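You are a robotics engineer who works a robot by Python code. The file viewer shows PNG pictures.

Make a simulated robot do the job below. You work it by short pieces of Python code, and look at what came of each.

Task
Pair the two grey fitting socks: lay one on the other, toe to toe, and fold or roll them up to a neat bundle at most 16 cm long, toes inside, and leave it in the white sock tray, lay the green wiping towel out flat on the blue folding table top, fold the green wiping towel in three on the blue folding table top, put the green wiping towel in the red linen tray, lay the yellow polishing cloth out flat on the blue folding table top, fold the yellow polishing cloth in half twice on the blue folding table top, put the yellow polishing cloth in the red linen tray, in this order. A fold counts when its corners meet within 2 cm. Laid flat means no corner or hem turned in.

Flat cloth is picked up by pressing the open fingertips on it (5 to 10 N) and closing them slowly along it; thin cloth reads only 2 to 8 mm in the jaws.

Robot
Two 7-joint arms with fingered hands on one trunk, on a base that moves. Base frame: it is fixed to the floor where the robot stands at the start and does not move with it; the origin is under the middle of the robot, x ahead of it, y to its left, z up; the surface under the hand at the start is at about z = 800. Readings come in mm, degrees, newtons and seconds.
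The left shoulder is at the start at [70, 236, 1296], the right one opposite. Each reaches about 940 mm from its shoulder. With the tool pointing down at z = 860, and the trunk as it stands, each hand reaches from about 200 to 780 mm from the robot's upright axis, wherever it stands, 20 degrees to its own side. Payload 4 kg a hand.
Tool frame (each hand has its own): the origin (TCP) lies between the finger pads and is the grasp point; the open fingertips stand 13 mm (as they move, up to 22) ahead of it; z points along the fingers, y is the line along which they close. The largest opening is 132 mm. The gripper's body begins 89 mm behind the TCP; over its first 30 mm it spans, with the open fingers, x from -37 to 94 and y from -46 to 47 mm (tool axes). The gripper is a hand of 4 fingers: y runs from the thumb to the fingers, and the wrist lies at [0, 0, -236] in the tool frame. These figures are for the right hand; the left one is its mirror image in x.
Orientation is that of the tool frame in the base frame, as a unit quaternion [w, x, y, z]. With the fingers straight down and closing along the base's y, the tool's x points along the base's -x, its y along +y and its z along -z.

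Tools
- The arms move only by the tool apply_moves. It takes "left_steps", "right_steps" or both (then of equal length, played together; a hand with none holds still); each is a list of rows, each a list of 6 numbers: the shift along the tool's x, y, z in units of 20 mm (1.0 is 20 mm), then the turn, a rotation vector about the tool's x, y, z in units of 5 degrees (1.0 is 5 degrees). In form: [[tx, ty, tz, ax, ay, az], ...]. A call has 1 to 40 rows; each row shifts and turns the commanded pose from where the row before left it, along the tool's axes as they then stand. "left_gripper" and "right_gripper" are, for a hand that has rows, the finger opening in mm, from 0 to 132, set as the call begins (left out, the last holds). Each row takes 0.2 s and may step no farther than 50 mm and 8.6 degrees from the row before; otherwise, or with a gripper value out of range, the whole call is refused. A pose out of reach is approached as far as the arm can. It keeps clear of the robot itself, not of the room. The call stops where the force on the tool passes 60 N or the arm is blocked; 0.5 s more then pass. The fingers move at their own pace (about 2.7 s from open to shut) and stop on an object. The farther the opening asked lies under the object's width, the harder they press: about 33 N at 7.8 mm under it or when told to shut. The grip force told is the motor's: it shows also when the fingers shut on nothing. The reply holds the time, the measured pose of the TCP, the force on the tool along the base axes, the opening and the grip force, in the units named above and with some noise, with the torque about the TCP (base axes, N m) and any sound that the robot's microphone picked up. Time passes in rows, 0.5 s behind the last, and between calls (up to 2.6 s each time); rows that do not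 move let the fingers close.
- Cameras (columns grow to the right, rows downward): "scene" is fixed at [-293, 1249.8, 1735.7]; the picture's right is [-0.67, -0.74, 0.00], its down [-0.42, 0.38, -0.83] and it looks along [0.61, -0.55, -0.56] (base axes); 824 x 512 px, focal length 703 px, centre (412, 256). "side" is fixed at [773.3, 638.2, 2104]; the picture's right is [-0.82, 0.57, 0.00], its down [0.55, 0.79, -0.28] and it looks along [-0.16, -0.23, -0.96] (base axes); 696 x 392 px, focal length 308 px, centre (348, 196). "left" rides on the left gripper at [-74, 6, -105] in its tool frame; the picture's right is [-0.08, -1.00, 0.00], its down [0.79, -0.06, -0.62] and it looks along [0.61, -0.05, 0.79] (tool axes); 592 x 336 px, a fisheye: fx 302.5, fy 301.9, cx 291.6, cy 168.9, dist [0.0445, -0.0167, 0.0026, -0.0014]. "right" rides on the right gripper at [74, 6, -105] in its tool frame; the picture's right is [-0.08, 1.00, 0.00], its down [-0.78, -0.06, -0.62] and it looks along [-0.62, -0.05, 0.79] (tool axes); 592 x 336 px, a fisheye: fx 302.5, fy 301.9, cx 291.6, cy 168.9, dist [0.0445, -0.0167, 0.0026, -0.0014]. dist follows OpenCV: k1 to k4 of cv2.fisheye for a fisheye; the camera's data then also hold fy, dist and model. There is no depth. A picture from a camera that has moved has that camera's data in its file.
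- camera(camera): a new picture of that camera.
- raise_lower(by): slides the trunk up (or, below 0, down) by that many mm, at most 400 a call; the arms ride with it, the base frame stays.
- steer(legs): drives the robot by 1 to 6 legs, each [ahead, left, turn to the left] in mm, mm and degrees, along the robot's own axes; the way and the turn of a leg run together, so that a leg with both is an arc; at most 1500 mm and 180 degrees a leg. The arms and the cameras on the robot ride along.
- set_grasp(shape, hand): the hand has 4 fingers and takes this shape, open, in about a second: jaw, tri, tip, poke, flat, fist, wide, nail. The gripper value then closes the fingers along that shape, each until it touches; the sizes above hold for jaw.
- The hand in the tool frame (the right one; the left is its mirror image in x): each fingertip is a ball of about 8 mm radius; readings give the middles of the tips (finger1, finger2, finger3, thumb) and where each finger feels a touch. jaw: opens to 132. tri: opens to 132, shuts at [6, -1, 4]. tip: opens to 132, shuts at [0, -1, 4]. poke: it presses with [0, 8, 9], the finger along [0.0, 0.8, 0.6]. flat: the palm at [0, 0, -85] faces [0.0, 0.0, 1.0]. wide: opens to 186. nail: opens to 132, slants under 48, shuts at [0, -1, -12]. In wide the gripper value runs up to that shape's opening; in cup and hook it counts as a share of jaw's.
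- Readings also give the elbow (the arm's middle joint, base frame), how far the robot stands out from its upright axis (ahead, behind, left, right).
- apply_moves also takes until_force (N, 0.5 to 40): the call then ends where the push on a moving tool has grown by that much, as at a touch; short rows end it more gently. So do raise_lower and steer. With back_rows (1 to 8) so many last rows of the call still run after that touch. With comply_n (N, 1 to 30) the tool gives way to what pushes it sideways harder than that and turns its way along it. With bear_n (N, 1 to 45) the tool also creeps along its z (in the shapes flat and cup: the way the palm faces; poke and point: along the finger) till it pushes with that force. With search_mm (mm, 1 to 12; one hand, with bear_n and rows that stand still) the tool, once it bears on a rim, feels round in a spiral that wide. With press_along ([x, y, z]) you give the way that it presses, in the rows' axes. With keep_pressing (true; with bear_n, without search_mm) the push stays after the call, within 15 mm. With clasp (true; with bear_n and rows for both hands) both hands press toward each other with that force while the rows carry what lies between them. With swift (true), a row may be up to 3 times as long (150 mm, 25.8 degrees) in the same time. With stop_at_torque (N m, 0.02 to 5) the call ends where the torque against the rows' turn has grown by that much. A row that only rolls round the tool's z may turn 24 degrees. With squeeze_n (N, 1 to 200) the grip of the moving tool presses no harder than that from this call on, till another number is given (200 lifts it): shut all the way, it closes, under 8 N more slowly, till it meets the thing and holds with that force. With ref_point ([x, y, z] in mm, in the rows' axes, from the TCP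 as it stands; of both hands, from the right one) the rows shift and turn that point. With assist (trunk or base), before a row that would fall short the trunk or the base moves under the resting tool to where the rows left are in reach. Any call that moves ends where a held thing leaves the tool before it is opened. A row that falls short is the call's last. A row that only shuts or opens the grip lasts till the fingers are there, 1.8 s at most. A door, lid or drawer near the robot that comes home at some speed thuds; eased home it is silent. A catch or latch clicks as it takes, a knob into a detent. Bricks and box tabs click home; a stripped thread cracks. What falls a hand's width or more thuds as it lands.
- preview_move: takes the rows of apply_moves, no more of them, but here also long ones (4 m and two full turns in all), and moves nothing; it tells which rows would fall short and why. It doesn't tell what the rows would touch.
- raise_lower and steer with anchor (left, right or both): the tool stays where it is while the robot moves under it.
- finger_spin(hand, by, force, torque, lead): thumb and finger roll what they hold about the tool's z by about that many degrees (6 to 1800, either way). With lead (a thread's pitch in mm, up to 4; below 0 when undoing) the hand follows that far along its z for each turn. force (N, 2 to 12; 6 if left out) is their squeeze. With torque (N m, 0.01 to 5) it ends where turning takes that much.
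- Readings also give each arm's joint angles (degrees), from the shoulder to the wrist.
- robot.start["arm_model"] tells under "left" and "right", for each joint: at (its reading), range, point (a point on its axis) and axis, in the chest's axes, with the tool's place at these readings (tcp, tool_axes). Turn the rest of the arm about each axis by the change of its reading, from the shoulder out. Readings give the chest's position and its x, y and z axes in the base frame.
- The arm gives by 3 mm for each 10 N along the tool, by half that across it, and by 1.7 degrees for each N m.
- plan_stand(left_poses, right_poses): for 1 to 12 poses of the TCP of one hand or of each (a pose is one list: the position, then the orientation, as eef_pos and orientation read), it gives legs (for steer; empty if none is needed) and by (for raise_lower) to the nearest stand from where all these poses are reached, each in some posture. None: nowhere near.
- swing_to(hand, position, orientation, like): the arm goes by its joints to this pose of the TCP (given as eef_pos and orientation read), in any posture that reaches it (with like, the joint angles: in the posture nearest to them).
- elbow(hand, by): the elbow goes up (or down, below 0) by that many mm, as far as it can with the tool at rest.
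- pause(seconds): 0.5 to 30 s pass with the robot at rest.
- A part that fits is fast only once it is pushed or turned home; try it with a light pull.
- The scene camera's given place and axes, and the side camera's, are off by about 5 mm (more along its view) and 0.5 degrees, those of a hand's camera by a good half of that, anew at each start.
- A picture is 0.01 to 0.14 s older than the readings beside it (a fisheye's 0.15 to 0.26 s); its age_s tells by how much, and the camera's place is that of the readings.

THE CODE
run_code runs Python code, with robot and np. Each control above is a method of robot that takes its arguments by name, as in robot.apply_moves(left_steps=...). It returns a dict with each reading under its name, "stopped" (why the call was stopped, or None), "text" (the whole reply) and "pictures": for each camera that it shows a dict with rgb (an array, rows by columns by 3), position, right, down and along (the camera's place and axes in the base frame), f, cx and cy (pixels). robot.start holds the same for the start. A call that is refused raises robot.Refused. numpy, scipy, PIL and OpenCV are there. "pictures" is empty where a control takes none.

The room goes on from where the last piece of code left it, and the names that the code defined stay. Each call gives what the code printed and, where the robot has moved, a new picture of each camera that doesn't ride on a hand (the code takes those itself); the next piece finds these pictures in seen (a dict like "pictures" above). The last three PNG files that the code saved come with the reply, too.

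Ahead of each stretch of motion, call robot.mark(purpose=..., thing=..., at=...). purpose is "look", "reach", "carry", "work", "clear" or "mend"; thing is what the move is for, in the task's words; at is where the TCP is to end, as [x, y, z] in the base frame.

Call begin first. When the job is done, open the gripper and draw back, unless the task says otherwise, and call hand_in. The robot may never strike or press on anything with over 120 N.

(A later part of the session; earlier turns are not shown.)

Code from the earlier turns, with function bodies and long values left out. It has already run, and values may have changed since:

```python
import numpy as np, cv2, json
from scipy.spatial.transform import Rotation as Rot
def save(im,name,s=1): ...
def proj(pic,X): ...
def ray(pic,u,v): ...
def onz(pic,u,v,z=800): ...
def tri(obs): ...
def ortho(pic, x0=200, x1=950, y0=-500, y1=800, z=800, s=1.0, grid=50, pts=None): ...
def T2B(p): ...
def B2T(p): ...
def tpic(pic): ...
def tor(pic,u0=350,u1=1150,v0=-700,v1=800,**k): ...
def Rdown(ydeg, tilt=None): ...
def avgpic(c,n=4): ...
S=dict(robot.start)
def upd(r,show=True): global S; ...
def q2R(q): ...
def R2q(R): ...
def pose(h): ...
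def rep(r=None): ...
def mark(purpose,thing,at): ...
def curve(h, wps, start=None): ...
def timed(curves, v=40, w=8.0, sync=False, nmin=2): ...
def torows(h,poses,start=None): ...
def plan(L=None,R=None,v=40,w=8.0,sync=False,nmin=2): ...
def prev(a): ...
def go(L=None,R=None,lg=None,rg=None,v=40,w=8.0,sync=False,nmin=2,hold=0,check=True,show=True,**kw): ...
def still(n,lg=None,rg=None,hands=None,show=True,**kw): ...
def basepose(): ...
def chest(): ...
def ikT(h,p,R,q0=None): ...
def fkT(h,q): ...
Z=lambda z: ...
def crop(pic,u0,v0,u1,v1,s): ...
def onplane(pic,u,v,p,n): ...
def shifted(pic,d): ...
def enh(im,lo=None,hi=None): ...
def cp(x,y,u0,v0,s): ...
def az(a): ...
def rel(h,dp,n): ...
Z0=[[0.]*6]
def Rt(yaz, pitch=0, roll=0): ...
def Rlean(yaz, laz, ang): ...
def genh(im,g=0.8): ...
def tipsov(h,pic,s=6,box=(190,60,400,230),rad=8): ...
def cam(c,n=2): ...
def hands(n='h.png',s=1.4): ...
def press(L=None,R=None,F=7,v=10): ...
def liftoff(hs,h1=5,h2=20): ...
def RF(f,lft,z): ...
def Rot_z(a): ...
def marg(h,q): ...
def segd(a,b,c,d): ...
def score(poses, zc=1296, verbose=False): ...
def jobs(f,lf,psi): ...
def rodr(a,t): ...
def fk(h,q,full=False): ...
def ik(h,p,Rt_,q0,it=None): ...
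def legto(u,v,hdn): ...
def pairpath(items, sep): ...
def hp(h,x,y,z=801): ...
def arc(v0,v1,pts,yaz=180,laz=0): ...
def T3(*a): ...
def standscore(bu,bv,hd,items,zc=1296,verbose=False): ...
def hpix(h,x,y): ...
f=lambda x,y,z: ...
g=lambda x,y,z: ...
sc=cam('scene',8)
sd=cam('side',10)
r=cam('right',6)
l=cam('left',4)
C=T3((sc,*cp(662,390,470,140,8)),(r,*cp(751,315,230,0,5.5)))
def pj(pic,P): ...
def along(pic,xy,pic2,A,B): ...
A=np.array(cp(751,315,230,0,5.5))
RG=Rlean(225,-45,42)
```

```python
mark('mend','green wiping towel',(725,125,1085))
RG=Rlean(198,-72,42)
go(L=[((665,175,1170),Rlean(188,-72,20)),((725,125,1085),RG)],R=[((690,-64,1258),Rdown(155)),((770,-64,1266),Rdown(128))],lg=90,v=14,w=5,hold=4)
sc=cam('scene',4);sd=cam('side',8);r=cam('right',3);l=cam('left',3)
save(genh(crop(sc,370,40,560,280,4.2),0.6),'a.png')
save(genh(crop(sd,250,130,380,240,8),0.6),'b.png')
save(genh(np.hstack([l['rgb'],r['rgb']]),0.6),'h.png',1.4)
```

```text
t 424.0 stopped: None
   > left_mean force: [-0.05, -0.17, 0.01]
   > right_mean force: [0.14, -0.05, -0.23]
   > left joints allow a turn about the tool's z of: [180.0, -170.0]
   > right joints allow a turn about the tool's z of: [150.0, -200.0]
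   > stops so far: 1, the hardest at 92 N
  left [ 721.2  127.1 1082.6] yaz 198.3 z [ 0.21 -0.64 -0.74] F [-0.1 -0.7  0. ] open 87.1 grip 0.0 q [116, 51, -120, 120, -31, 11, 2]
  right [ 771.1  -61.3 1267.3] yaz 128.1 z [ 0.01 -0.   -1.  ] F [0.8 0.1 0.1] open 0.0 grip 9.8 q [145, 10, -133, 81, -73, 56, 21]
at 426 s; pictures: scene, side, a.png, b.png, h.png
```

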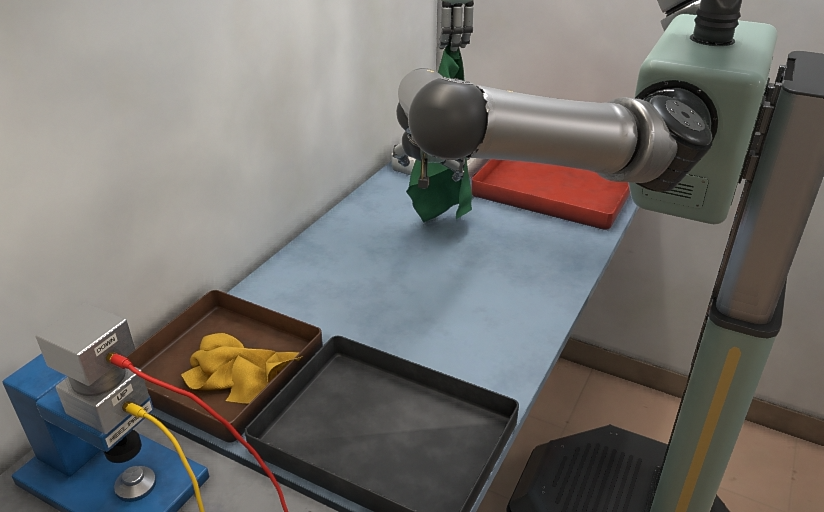

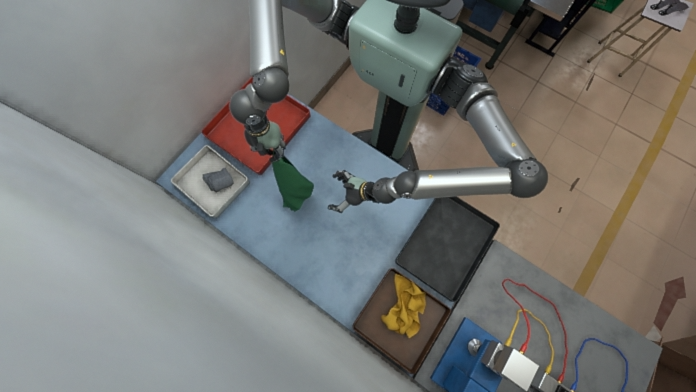

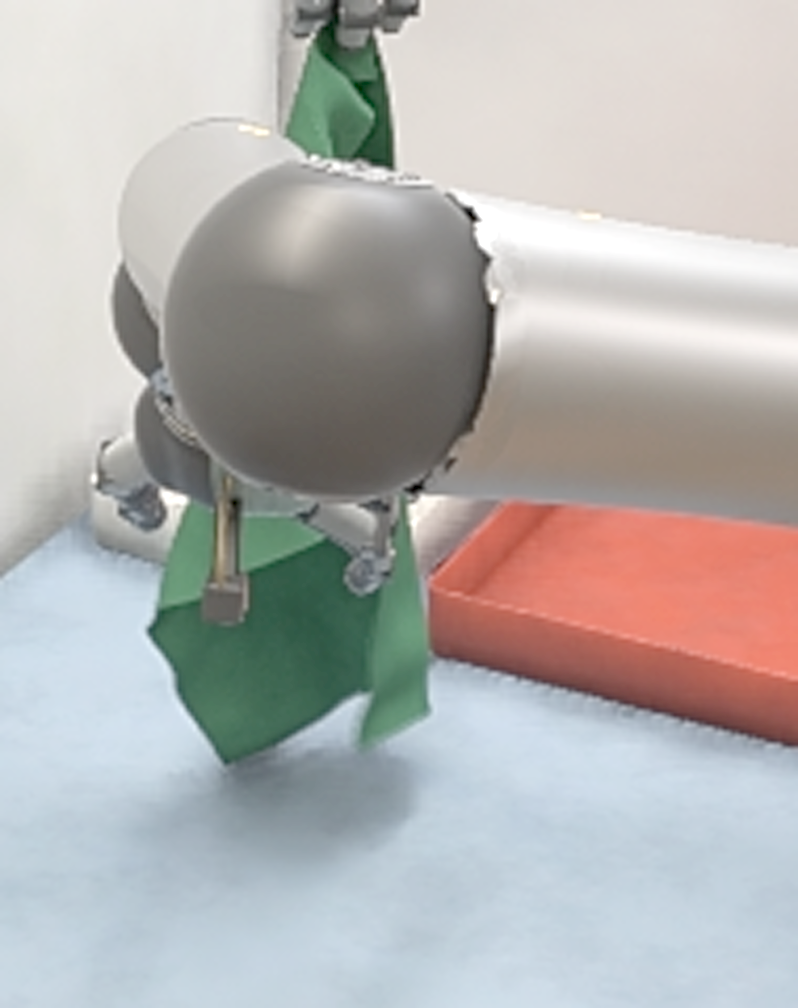

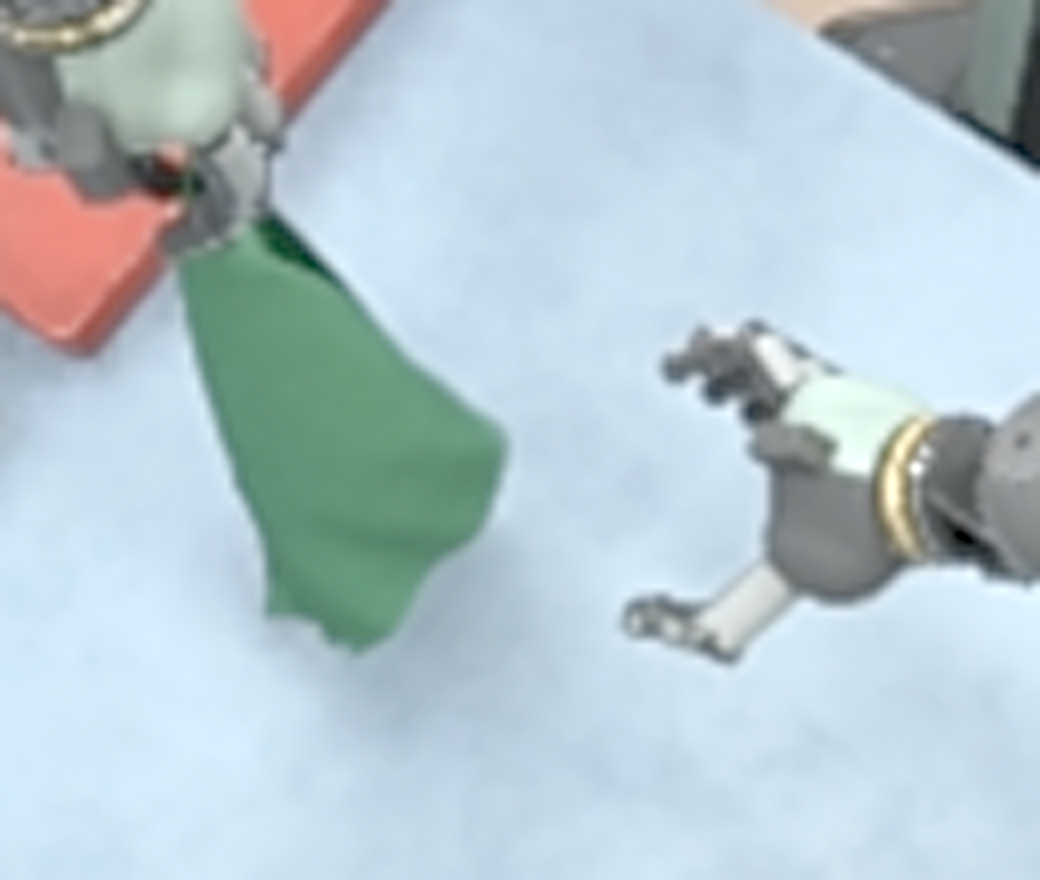

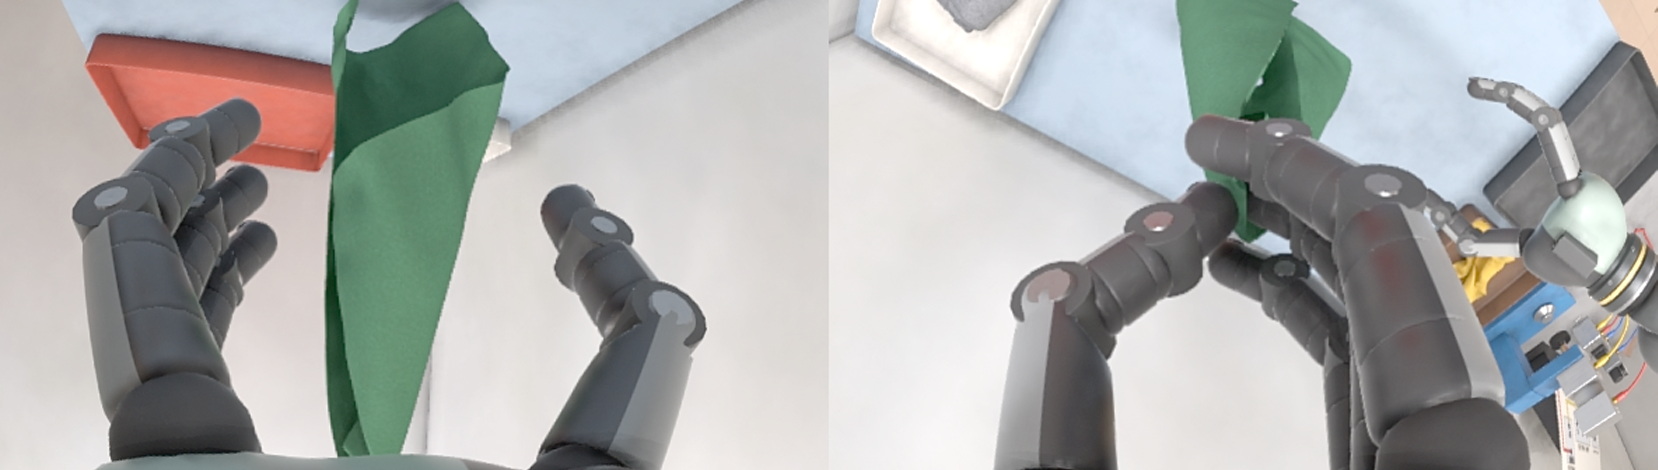

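```python
rep()
```

```text
  left [ 721.2  127.1 1082.6] yaz 198.3 z [ 0.21 -0.64 -0.74] F [-0.1 -0.7  0. ] open 87.1 grip 0.0 q [116, 51, -120, 120, -31, 11, 2]
  right [ 771.1  -61.3 1267.3] yaz 128.1 z [ 0.01 -0.   -1.  ] F [0.8 0.1 0.1] open 0.0 grip 9.8 q [145, 10, -133, 81, -73, 56, 21]
at 426 s; pictures: none, as the robot has not moved
```

```python
sd=cam('side',3);sc=cam('scene',3)
l,r=hands('h.png')
save(crop(sd,250,130,380,250,8),'sd.png')
save(crop(sc,330,60,630,330,3.5),'sc.png')
print(pj(sd,[738,27,1022]),pj(sc,[738,27,1022]),pj(l,[738,27,1022]),pj(r,[738,27,1022]))
```

```text
[311.7 184.3] [444.  168.6] [265.9 103.7] [370.2  45.1]
at 426 s; pictures: h.png, sd.png, sc.png
```

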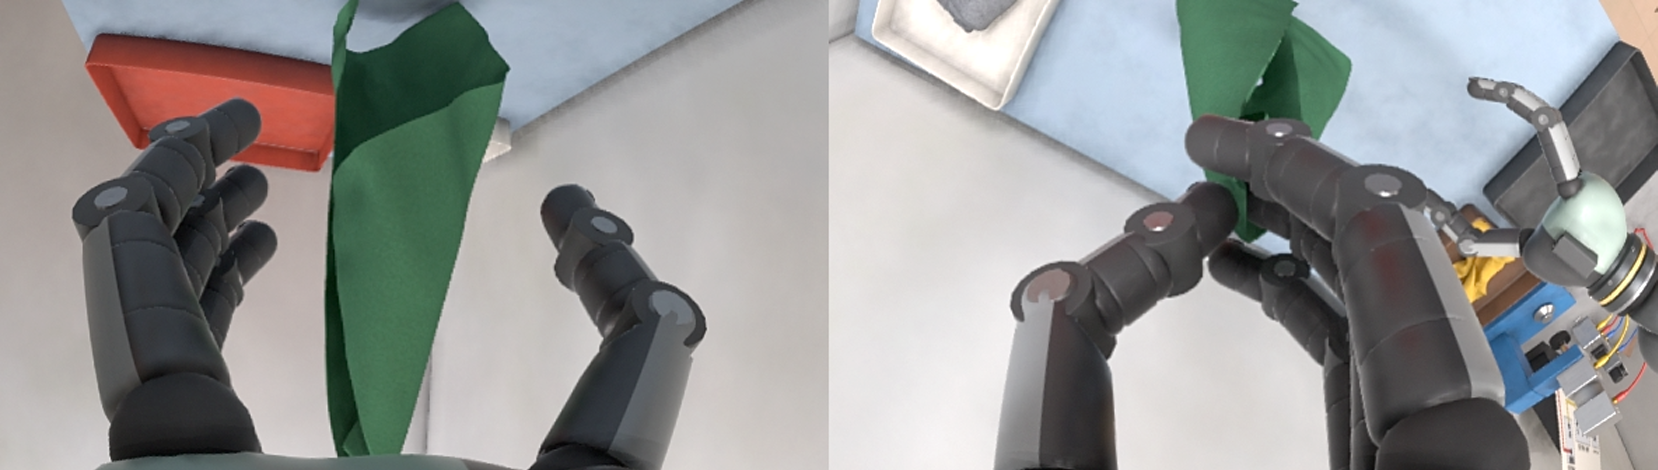

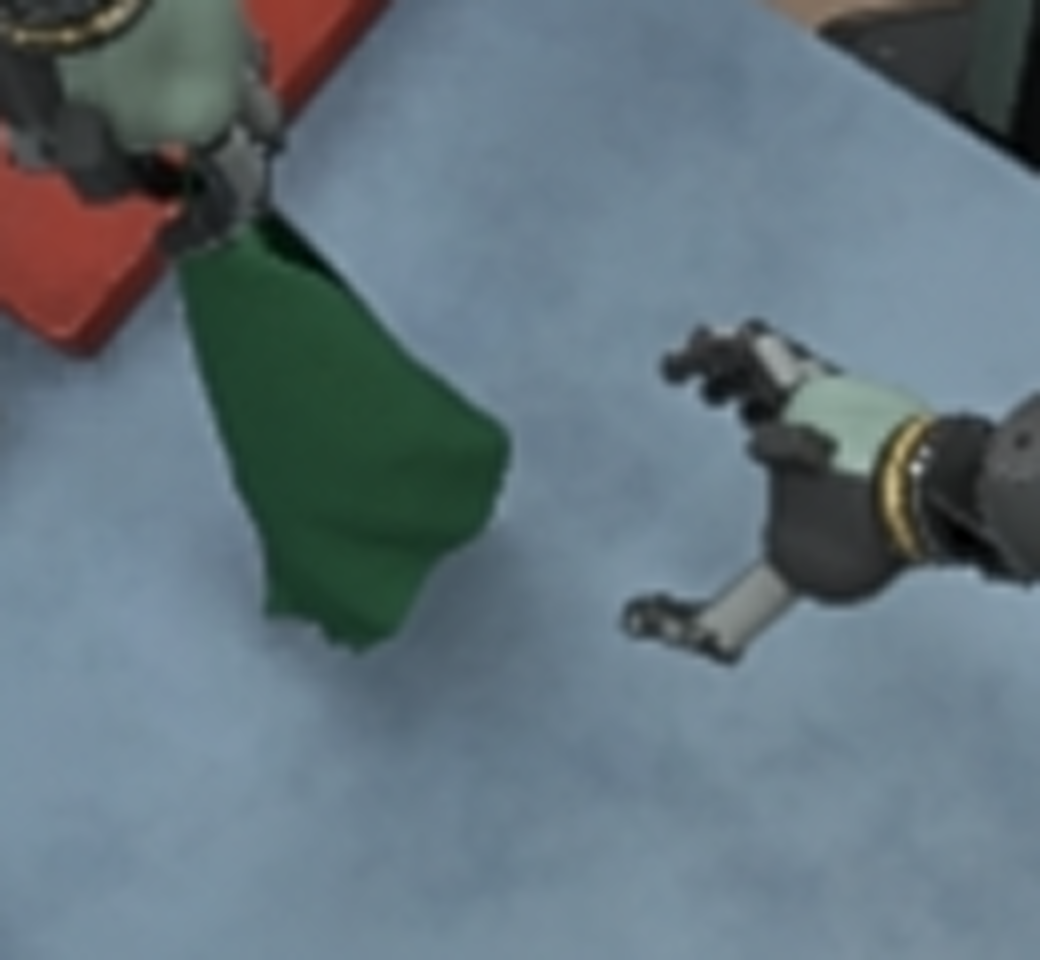

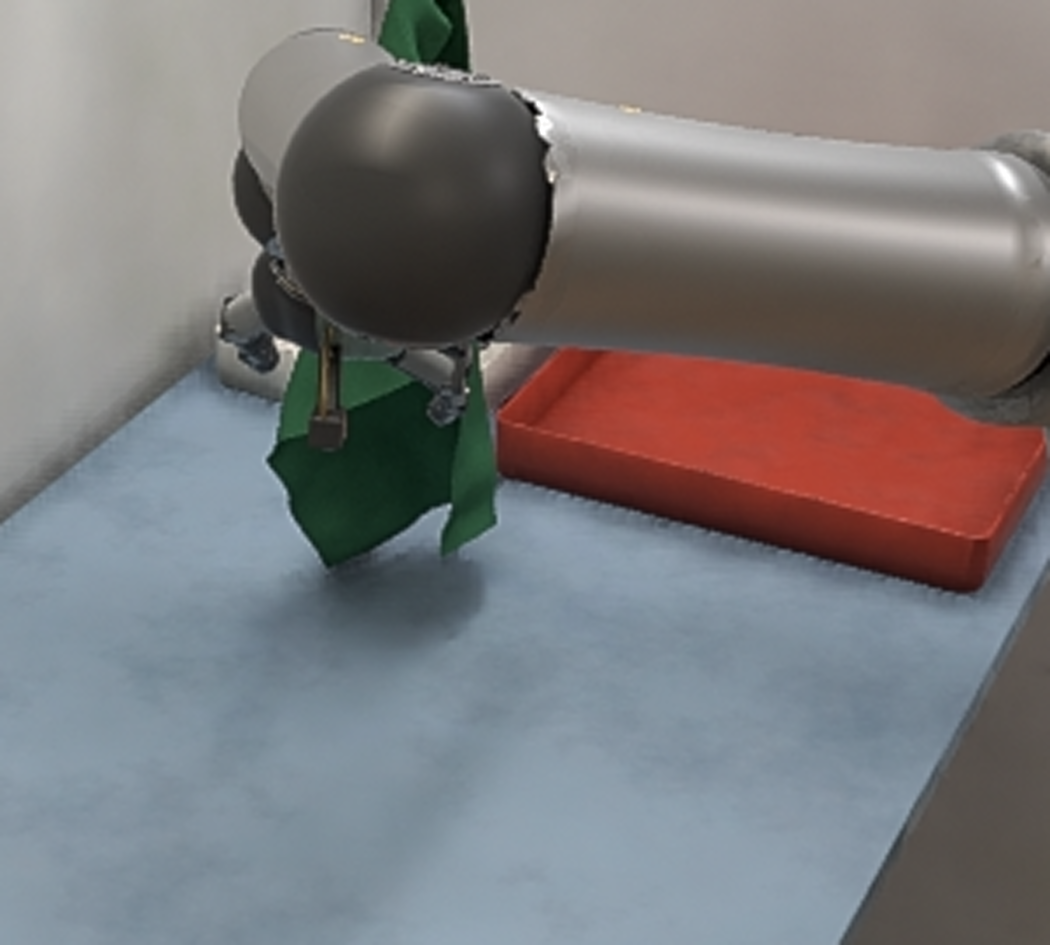

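```python
a=(sd,)+cp(508,440,250,130,8)
b=(r,1351/1.4-592,62/1.4)
c=(l,338/1.4,165/1.4)
print(T3(a,b),T3(a,c),T3(b,c),T3(a,b,c))
P=T3(a,b,c);print(pj(sd,P),a[1:],pj(r,P),b[1:],pj(l,P),c[1:])
def ge(im,g=0.7): return genh(im,g)
save(ge(crop(l,200,0,400,336,3.5)),'lz.png')
save(ge(crop(r,220,0,420,180,5)),'rz.png')
```

```text
[ 735.3   30.4 1018.4] [ 728.6   31.9 1035.3] [ 727.3   22.7 1036.1] [ 730.6   28.  1032.7]
[312.9 182. ] (313.0625, 184.5625) [376.8  43.3] (373.0000000000001, 44.28571428571429) [256.1 114.3] (241.42857142857144, 117.85714285714286)
at 426 s; pictures: lz.png, rz.png
```

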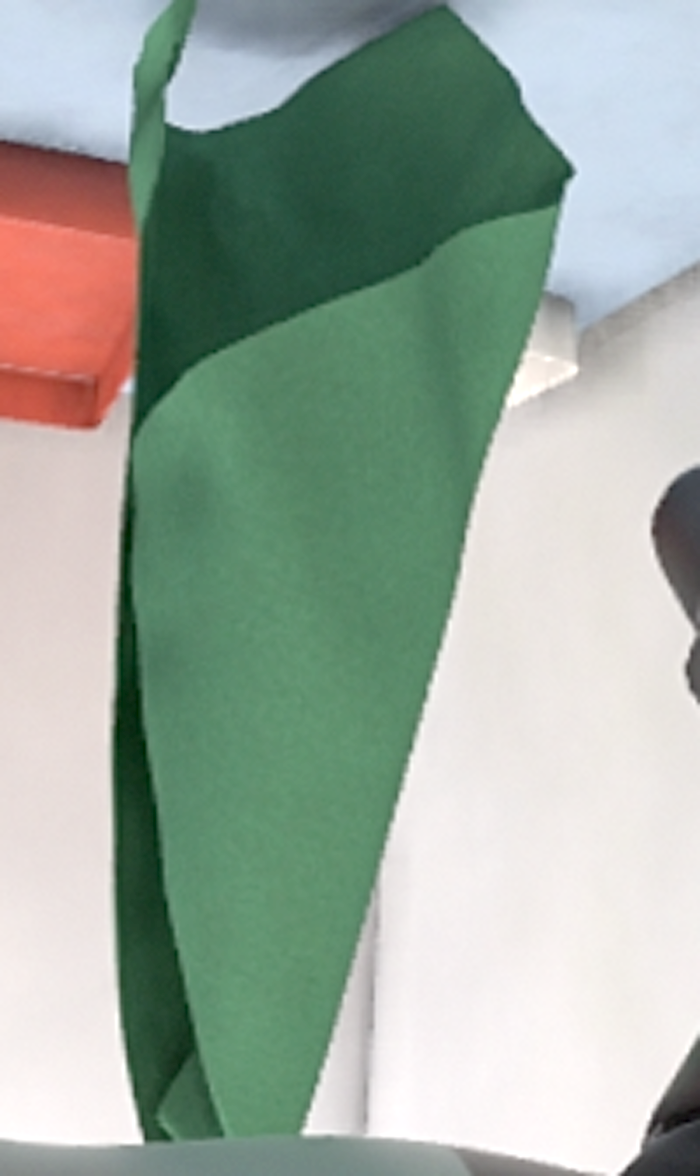

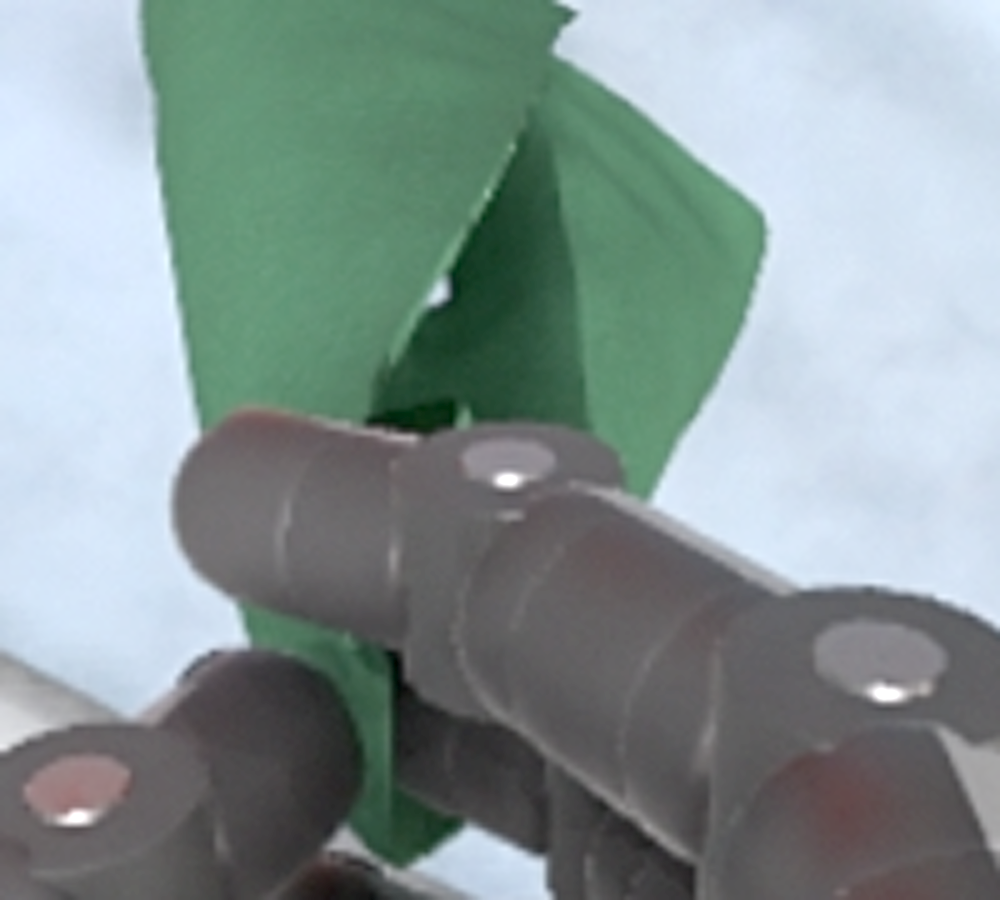

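```python
mark('reach','green wiping towel',[745,10,1044])
RL=Rlean(213,-57,48)
go(L=[((722,60,1066),Rlean(208,-62,46)),((745,10,1044),RL)],lg=80,v=25)
sd=cam('side',3);l,r=hands('h.png')
save(crop(sd,250,130,380,250,8),'sd.png')
```

```text
t 427.3 stopped: None
   > left joints allow a turn about the tool's z of: [200.0, -160.0]
   > stops so far: 1, the hardest at 92 N
  left [ 745.9    7.1 1045.1] yaz 212.8 z [ 0.4  -0.62 -0.67] F [-0.5  0.3 -0.4] open 80.3 grip 0.1 q [105, 33, -116, 118, -24, -16, 19]
  right [ 770.7  -62.6 1267.1] yaz 128.1 z [ 0.01 -0.   -1.  ] F [-0.  -0.6 -0.9] open 0.0 grip 10.5 q [145, 11, -132, 81, -73, 56, 22]
at 427 s; pictures: scene, side, h.png, sd.png
```

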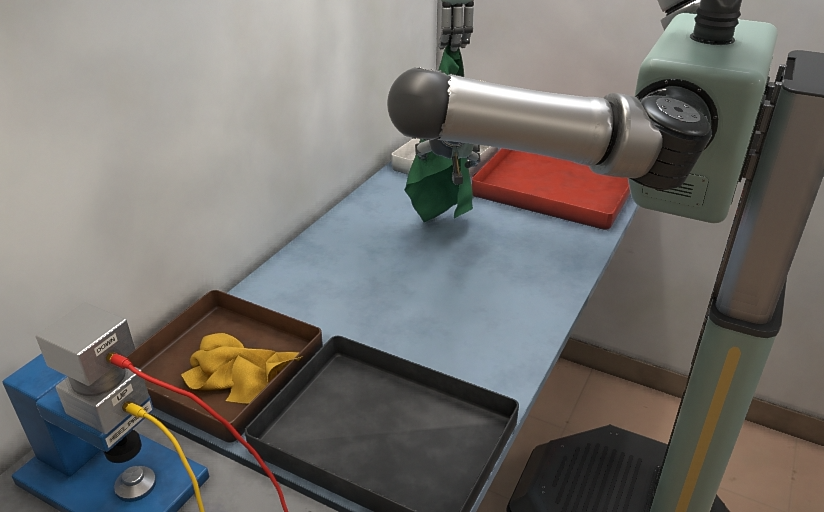

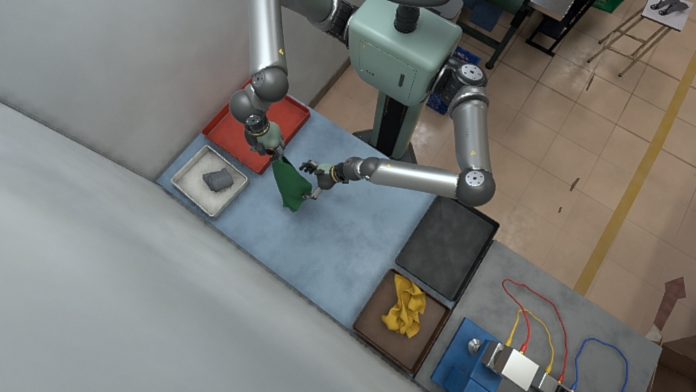

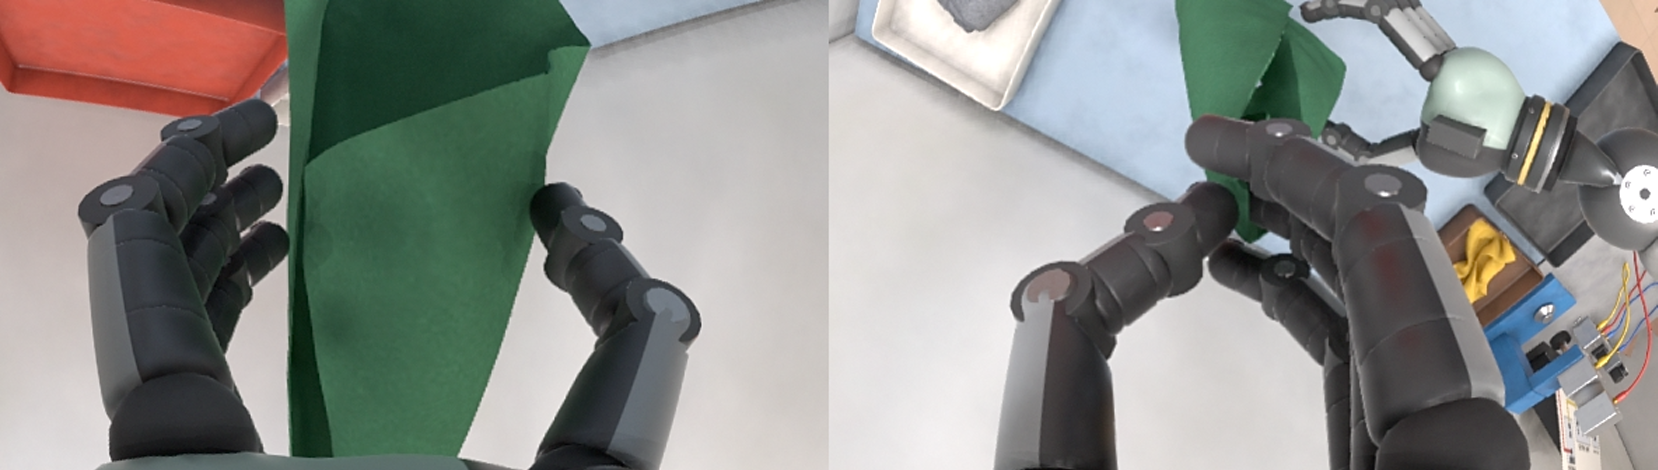

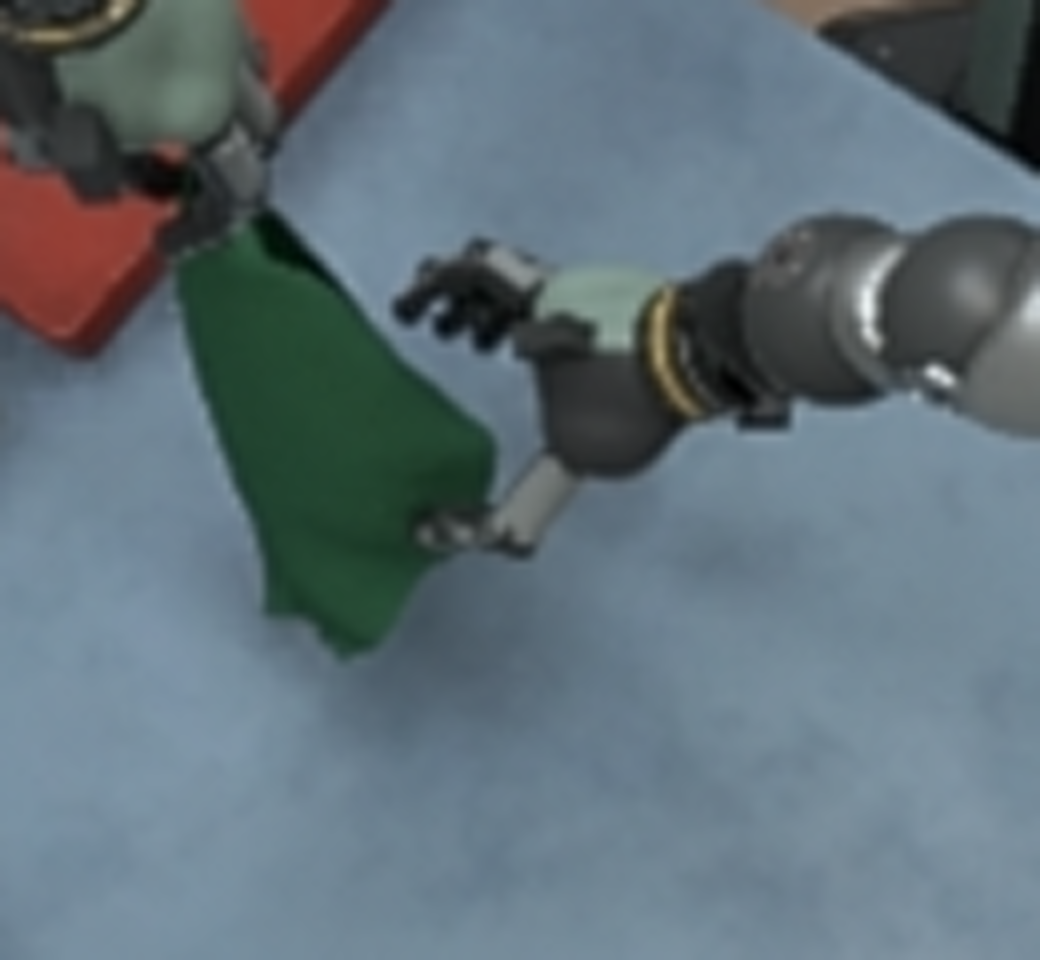

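```python
mark('reach','green wiping towel',[742,10,1049])
p,R=pose('left')
upd(robot.apply_moves(left_steps=[[0,0.15,-0.3,0,0,0]]+Z0*9,left_gripper=0,squeeze_n=10))
sd=cam('side',3);l,r=hands('h.png')
save(crop(sd,250,130,380,250,8),'sd.png')
print([ln for ln in S['text'].split('\n') if 'fingertips' in ln or 'touch' in ln])
```

```text
t 429.8 stopped: None
   > left_mean force: [0.05, -0.03, 0.05]
   > right_mean force: [0.0, 0.09, -0.19]
   > left joints allow a turn about the tool's z of: [200.0, -160.0]
   > stops so far: 1, the hardest at 92 N
  left [ 741.9   10.7 1049.1] yaz 212.8 z [ 0.4  -0.62 -0.67] F [-0.2 -0.6 -0.6] open 23.9 grip 0.2 q [105, 34, -116, 120, -24, -16, 19]
  right [ 770.5  -62.4 1267.3] yaz 128.1 z [ 0.01 -0.   -1.  ] F [-0.2 -0.3  0. ] open 0.0 grip 10.3 q [145, 11, -132, 81, -73, 56, 22]
['left_fingertips: [[-22.7, 18.4, 5.0], [-0.4, 17.7, 5.6], [22.7, 18.3, 5.1], [0.4, -24.9, 3.6]]', 'right_fingertips: [[22.6, -2.9, 2.8], [0.2, 10.4, 7.0], [-23.4, -2.2, 3.1], [0.8, -6.1, 1.9]]']
at 431 s; pictures: scene, side, h.png, sd.png
```

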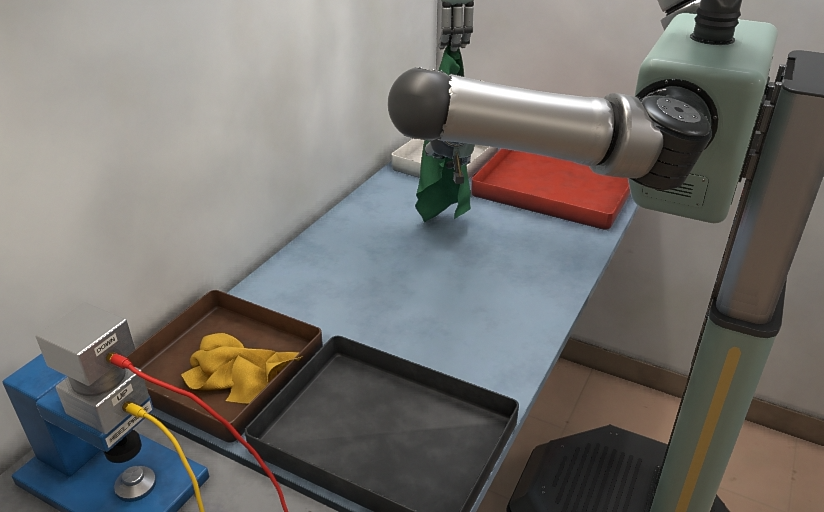

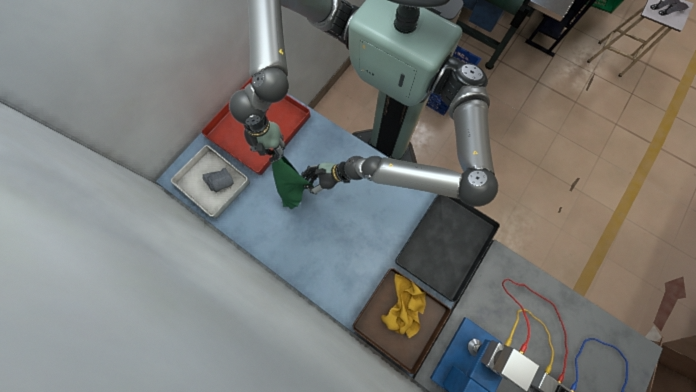

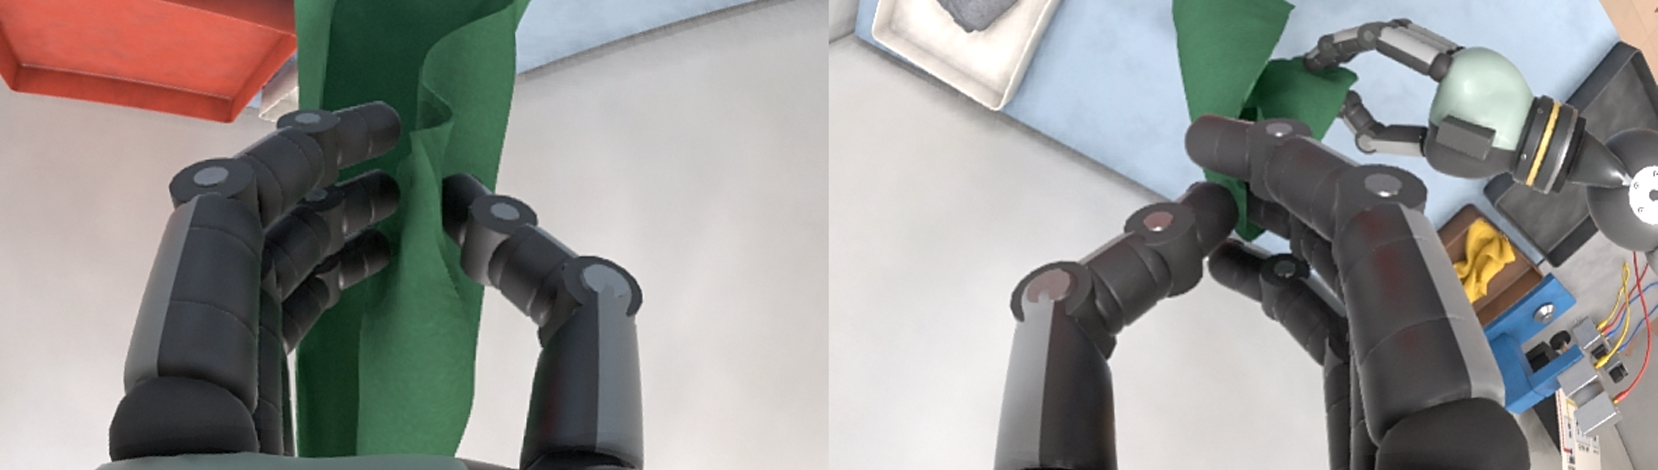

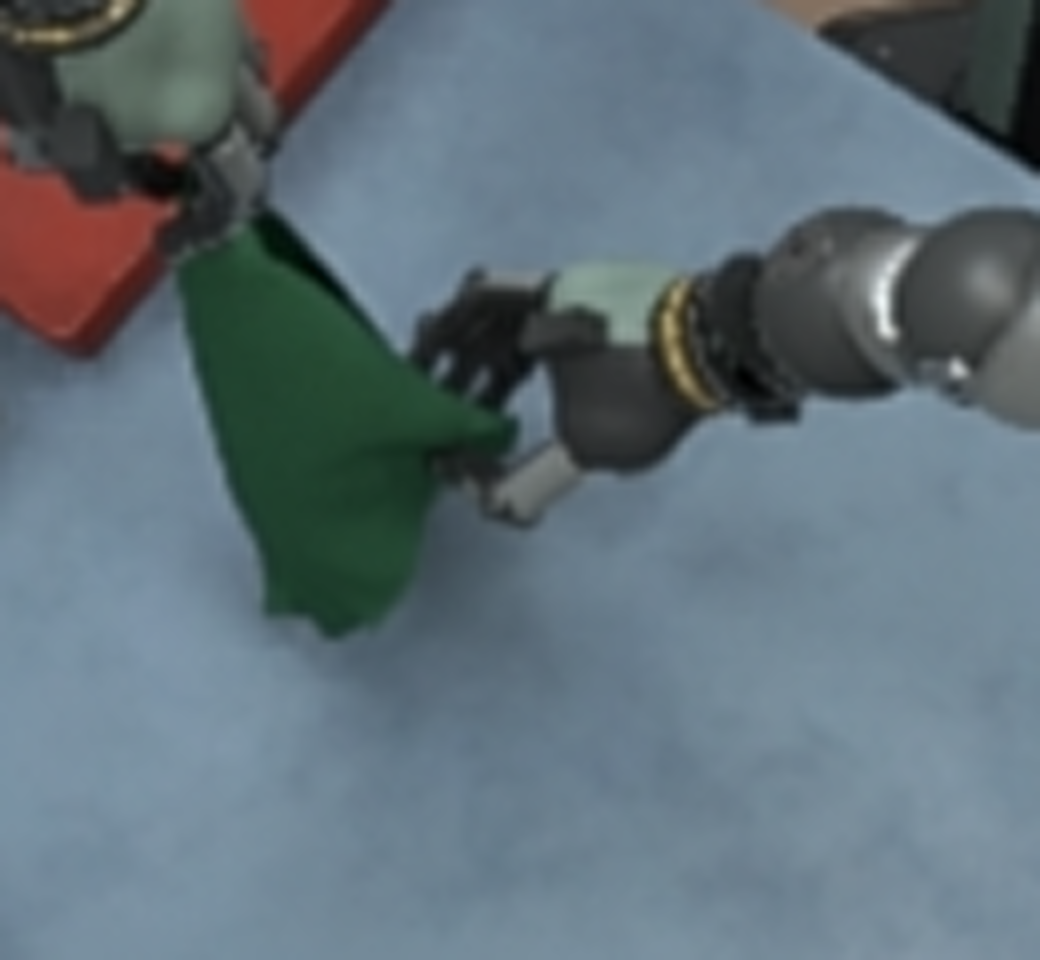

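```python
still(3,hands=['left'])
sd=cam('side',3);l,r=hands('h.png')
save(crop(sd,250,130,380,250,8),'sd.png')
print([ln for ln in S['text'].split('\n') if 'fingertips' in ln or 'touch' in ln])
```

```text
t 433.4 stopped: None
   > left_mean force: [0.09, 0.02, 0.07]
   > right_mean force: [0.12, -0.16, -0.52]
   > left joints allow a turn about the tool's z of: [200.0, -160.0]
   > stops so far: 1, the hardest at 92 N
  left [ 741.9   10.8 1049.2] yaz 212.8 z [ 0.4  -0.62 -0.67] F [0.  0.  0.1] open 0.0 grip 10.2 q [105, 34, -116, 120, -24, -16, 19]
  right [ 770.6  -62.3 1267.3] yaz 128.1 z [ 0.01 -0.   -1.  ] F [0.6 0.6 0. ] open 0.0 grip 10.3 q [145, 11, -132, 81, -73, 56, 22]
['left_fingertips: [[-23.1, -2.7, 4.1], [0.2, 7.9, 8.3], [22.6, -1.6, 3.9], [-0.8, -10.8, 5.2]]', 'right_fingertips: [[22.6, -2.9, 2.8], [0.2, 10.4, 7.0], [-23.4, -2.2, 3.1], [0.8, -6.1, 1.9]]']
at 434 s; pictures: scene, side, h.png, sd.png
```

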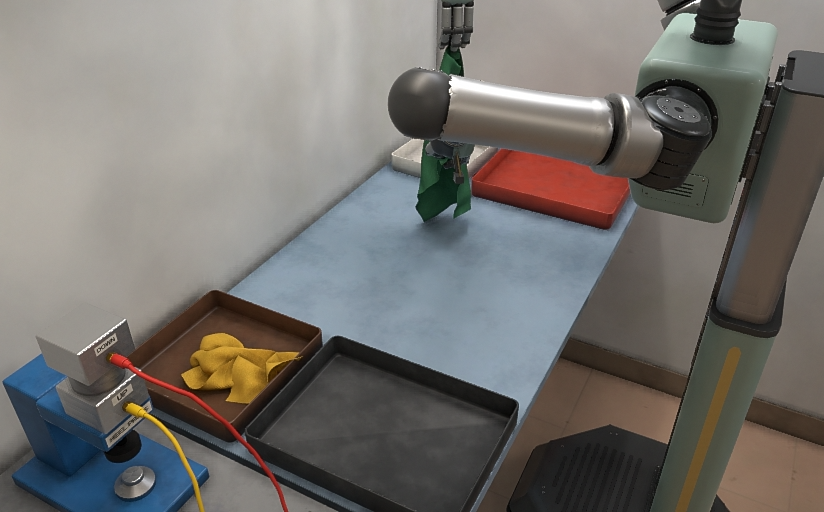

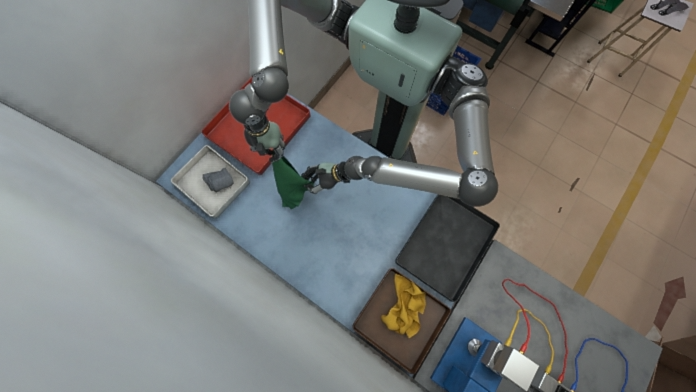

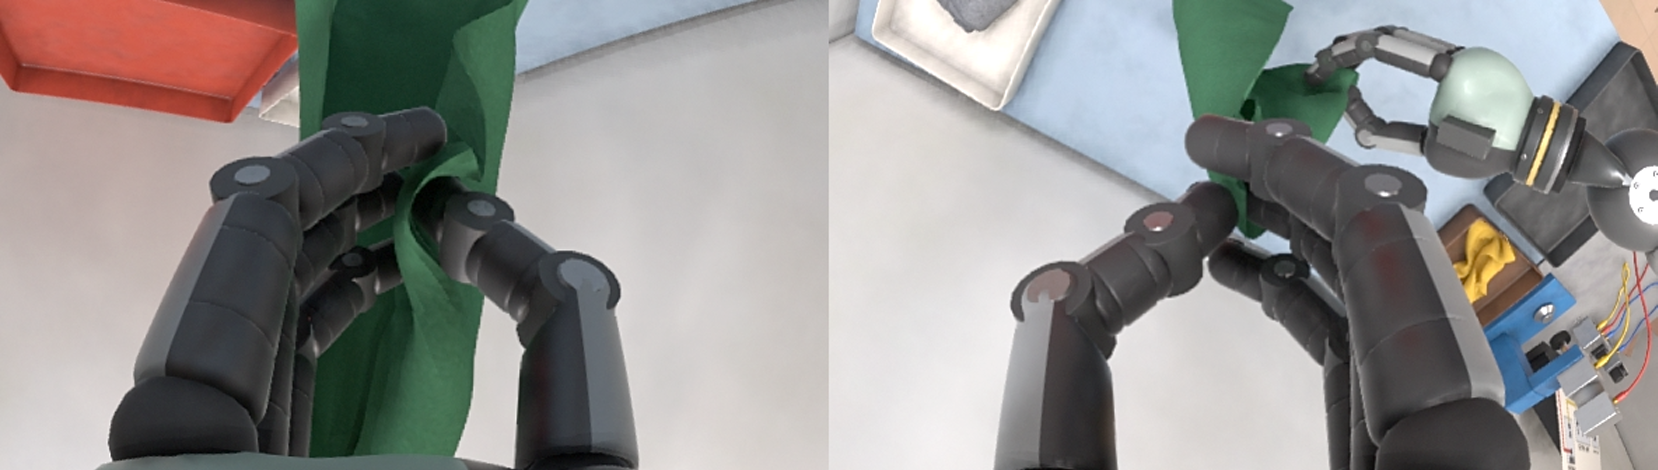

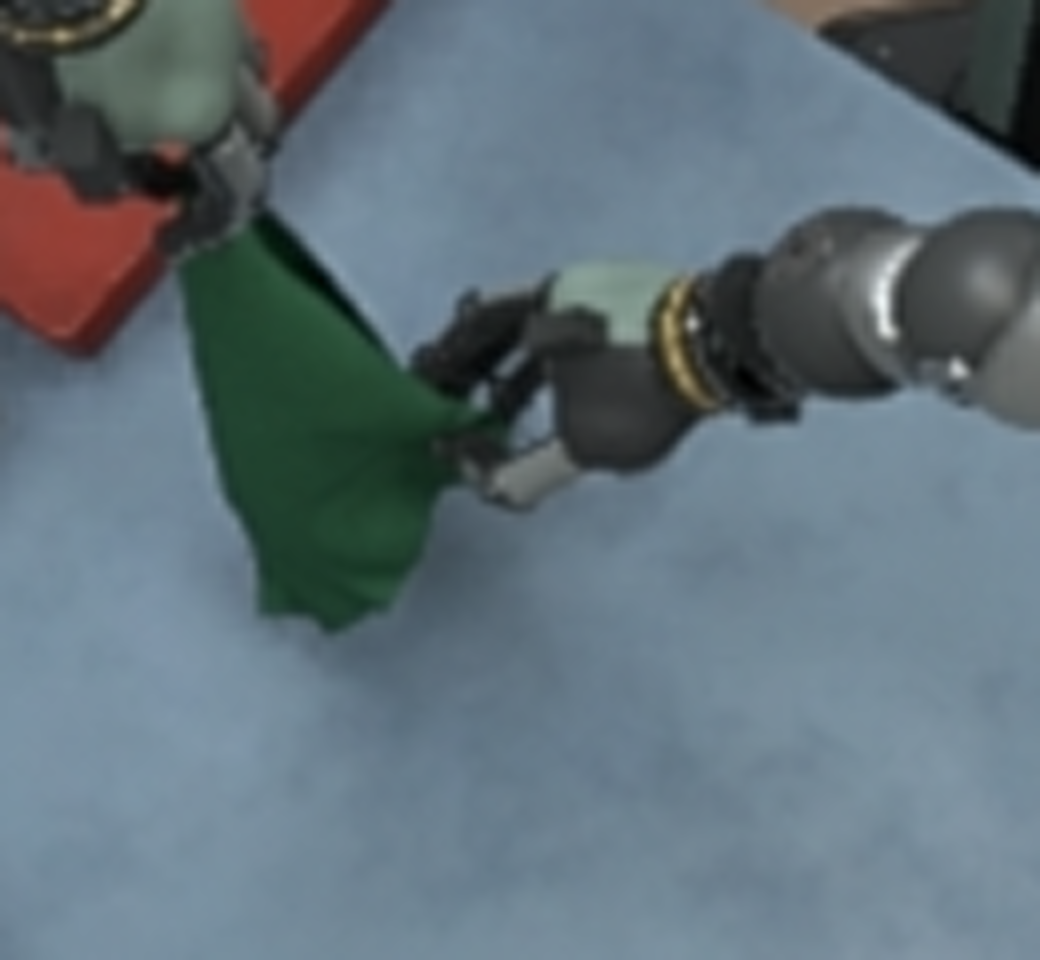

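```python
mark('carry','green wiping towel',[580,55,1225])
pR0,_=pose('right');pL0,_=pose('left')
d0=pL0-pR0;d1=np.array([0,228,-50.])
Ls=[];Rs=[]
from scipy.spatial.transform import Slerp
RL0=pose('left')[1];RR0=pose('right')[1]
sl=Slerp([0,1],Rot.from_matrix([RL0,Rdown(180)]));sr=Slerp([0,1],Rot.from_matrix([RR0,Rdown(180)]))
for s in np.linspace(0,1,7)[1:]:
    d=(1-s)*d0+s*d1;d=d/np.linalg.norm(d)*(230+3*s-10*np.sin(np.pi*s))
    pr=pR0+(np.array([580,-60,1255.])-pR0)*s
    Rs.append((pr,sr(s).as_matrix()));Ls.append((pr+d,sl(s).as_matrix()))
a=plan(Ls,Rs,25,6,True,2);print(len(a['left_steps']),prev(a))
for (p,R),(q,Q) in zip(Ls,Rs): print(np.round(p),np.round(q),np.round(np.linalg.norm((p-236*R[:,2])-(q-236*Q[:,2]))))
```

```text
13 True
[ 714.   42. 1066.] [ 739.  -62. 1265.] 360.0
[ 686.   73. 1088.] [ 707.  -62. 1263.] 334.0
[ 660.  104. 1114.] [ 675.  -61. 1261.] 308.0
[ 633.  130. 1144.] [ 644.  -61. 1259.] 283.0
[ 607.  152. 1175.] [ 612.  -60. 1257.] 258.0
[ 580.  168. 1205.] [ 580.  -60. 1255.] 233.0
at 434 s; pictures: scene, side
```

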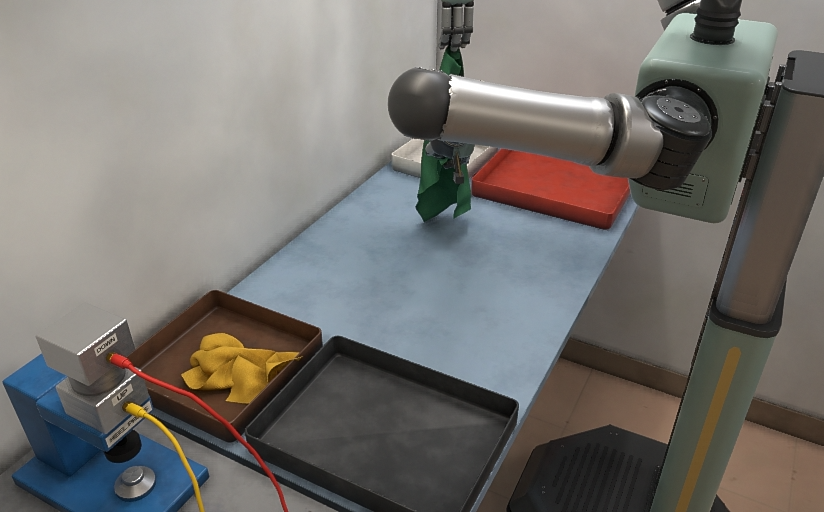

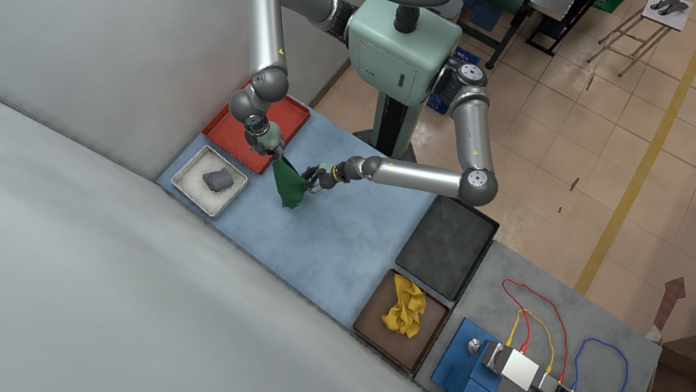

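```python
dz=[12,18,18,14,8,0]
Ls2=[(p+Z(k),R) for (p,R),k in zip(Ls,dz)];Rs2=[(p+Z(k),R) for (p,R),k in zip(Rs,dz)]
go(L=Ls2,R=Rs2,v=22,w=5,sync=True,hold=2)
sd=cam('side',3);sc=cam('scene',3);l,r=hands('h.png')
save(crop(sd,250,80,430,250,6),'sd.png')
save(crop(sc,380,0,680,300,3.5),'sc.png')
```

```text
t 437.0 stopped: None
   > left_mean force: [-0.03, -0.35, -0.31]
   > right_mean force: [-0.07, 0.4, -0.41]
   > left joints allow a turn about the tool's z of: [180.0, -170.0]
   > right joints allow a turn about the tool's z of: [170.0, -180.0]
   > stops so far: 1, the hardest at 92 N
  left [ 580.7  167.1 1204.2] yaz 180.5 z [-0. -0. -1.] F [-0.8  0.4 -0.8] open 0.0 grip 10.3 q [147, 29, -112, 126, -66, 44, 6]
  right [ 581.7  -60.5 1257.6] yaz 179.9 z [-0.01 -0.   -1.  ] F [ 0.1  0.6 -0.1] open 0.0 grip 9.6 q [157, 30, -116, 123, -67, 54, 2]
at 439 s; pictures: scene, side, h.png, sd.png, sc.png
```

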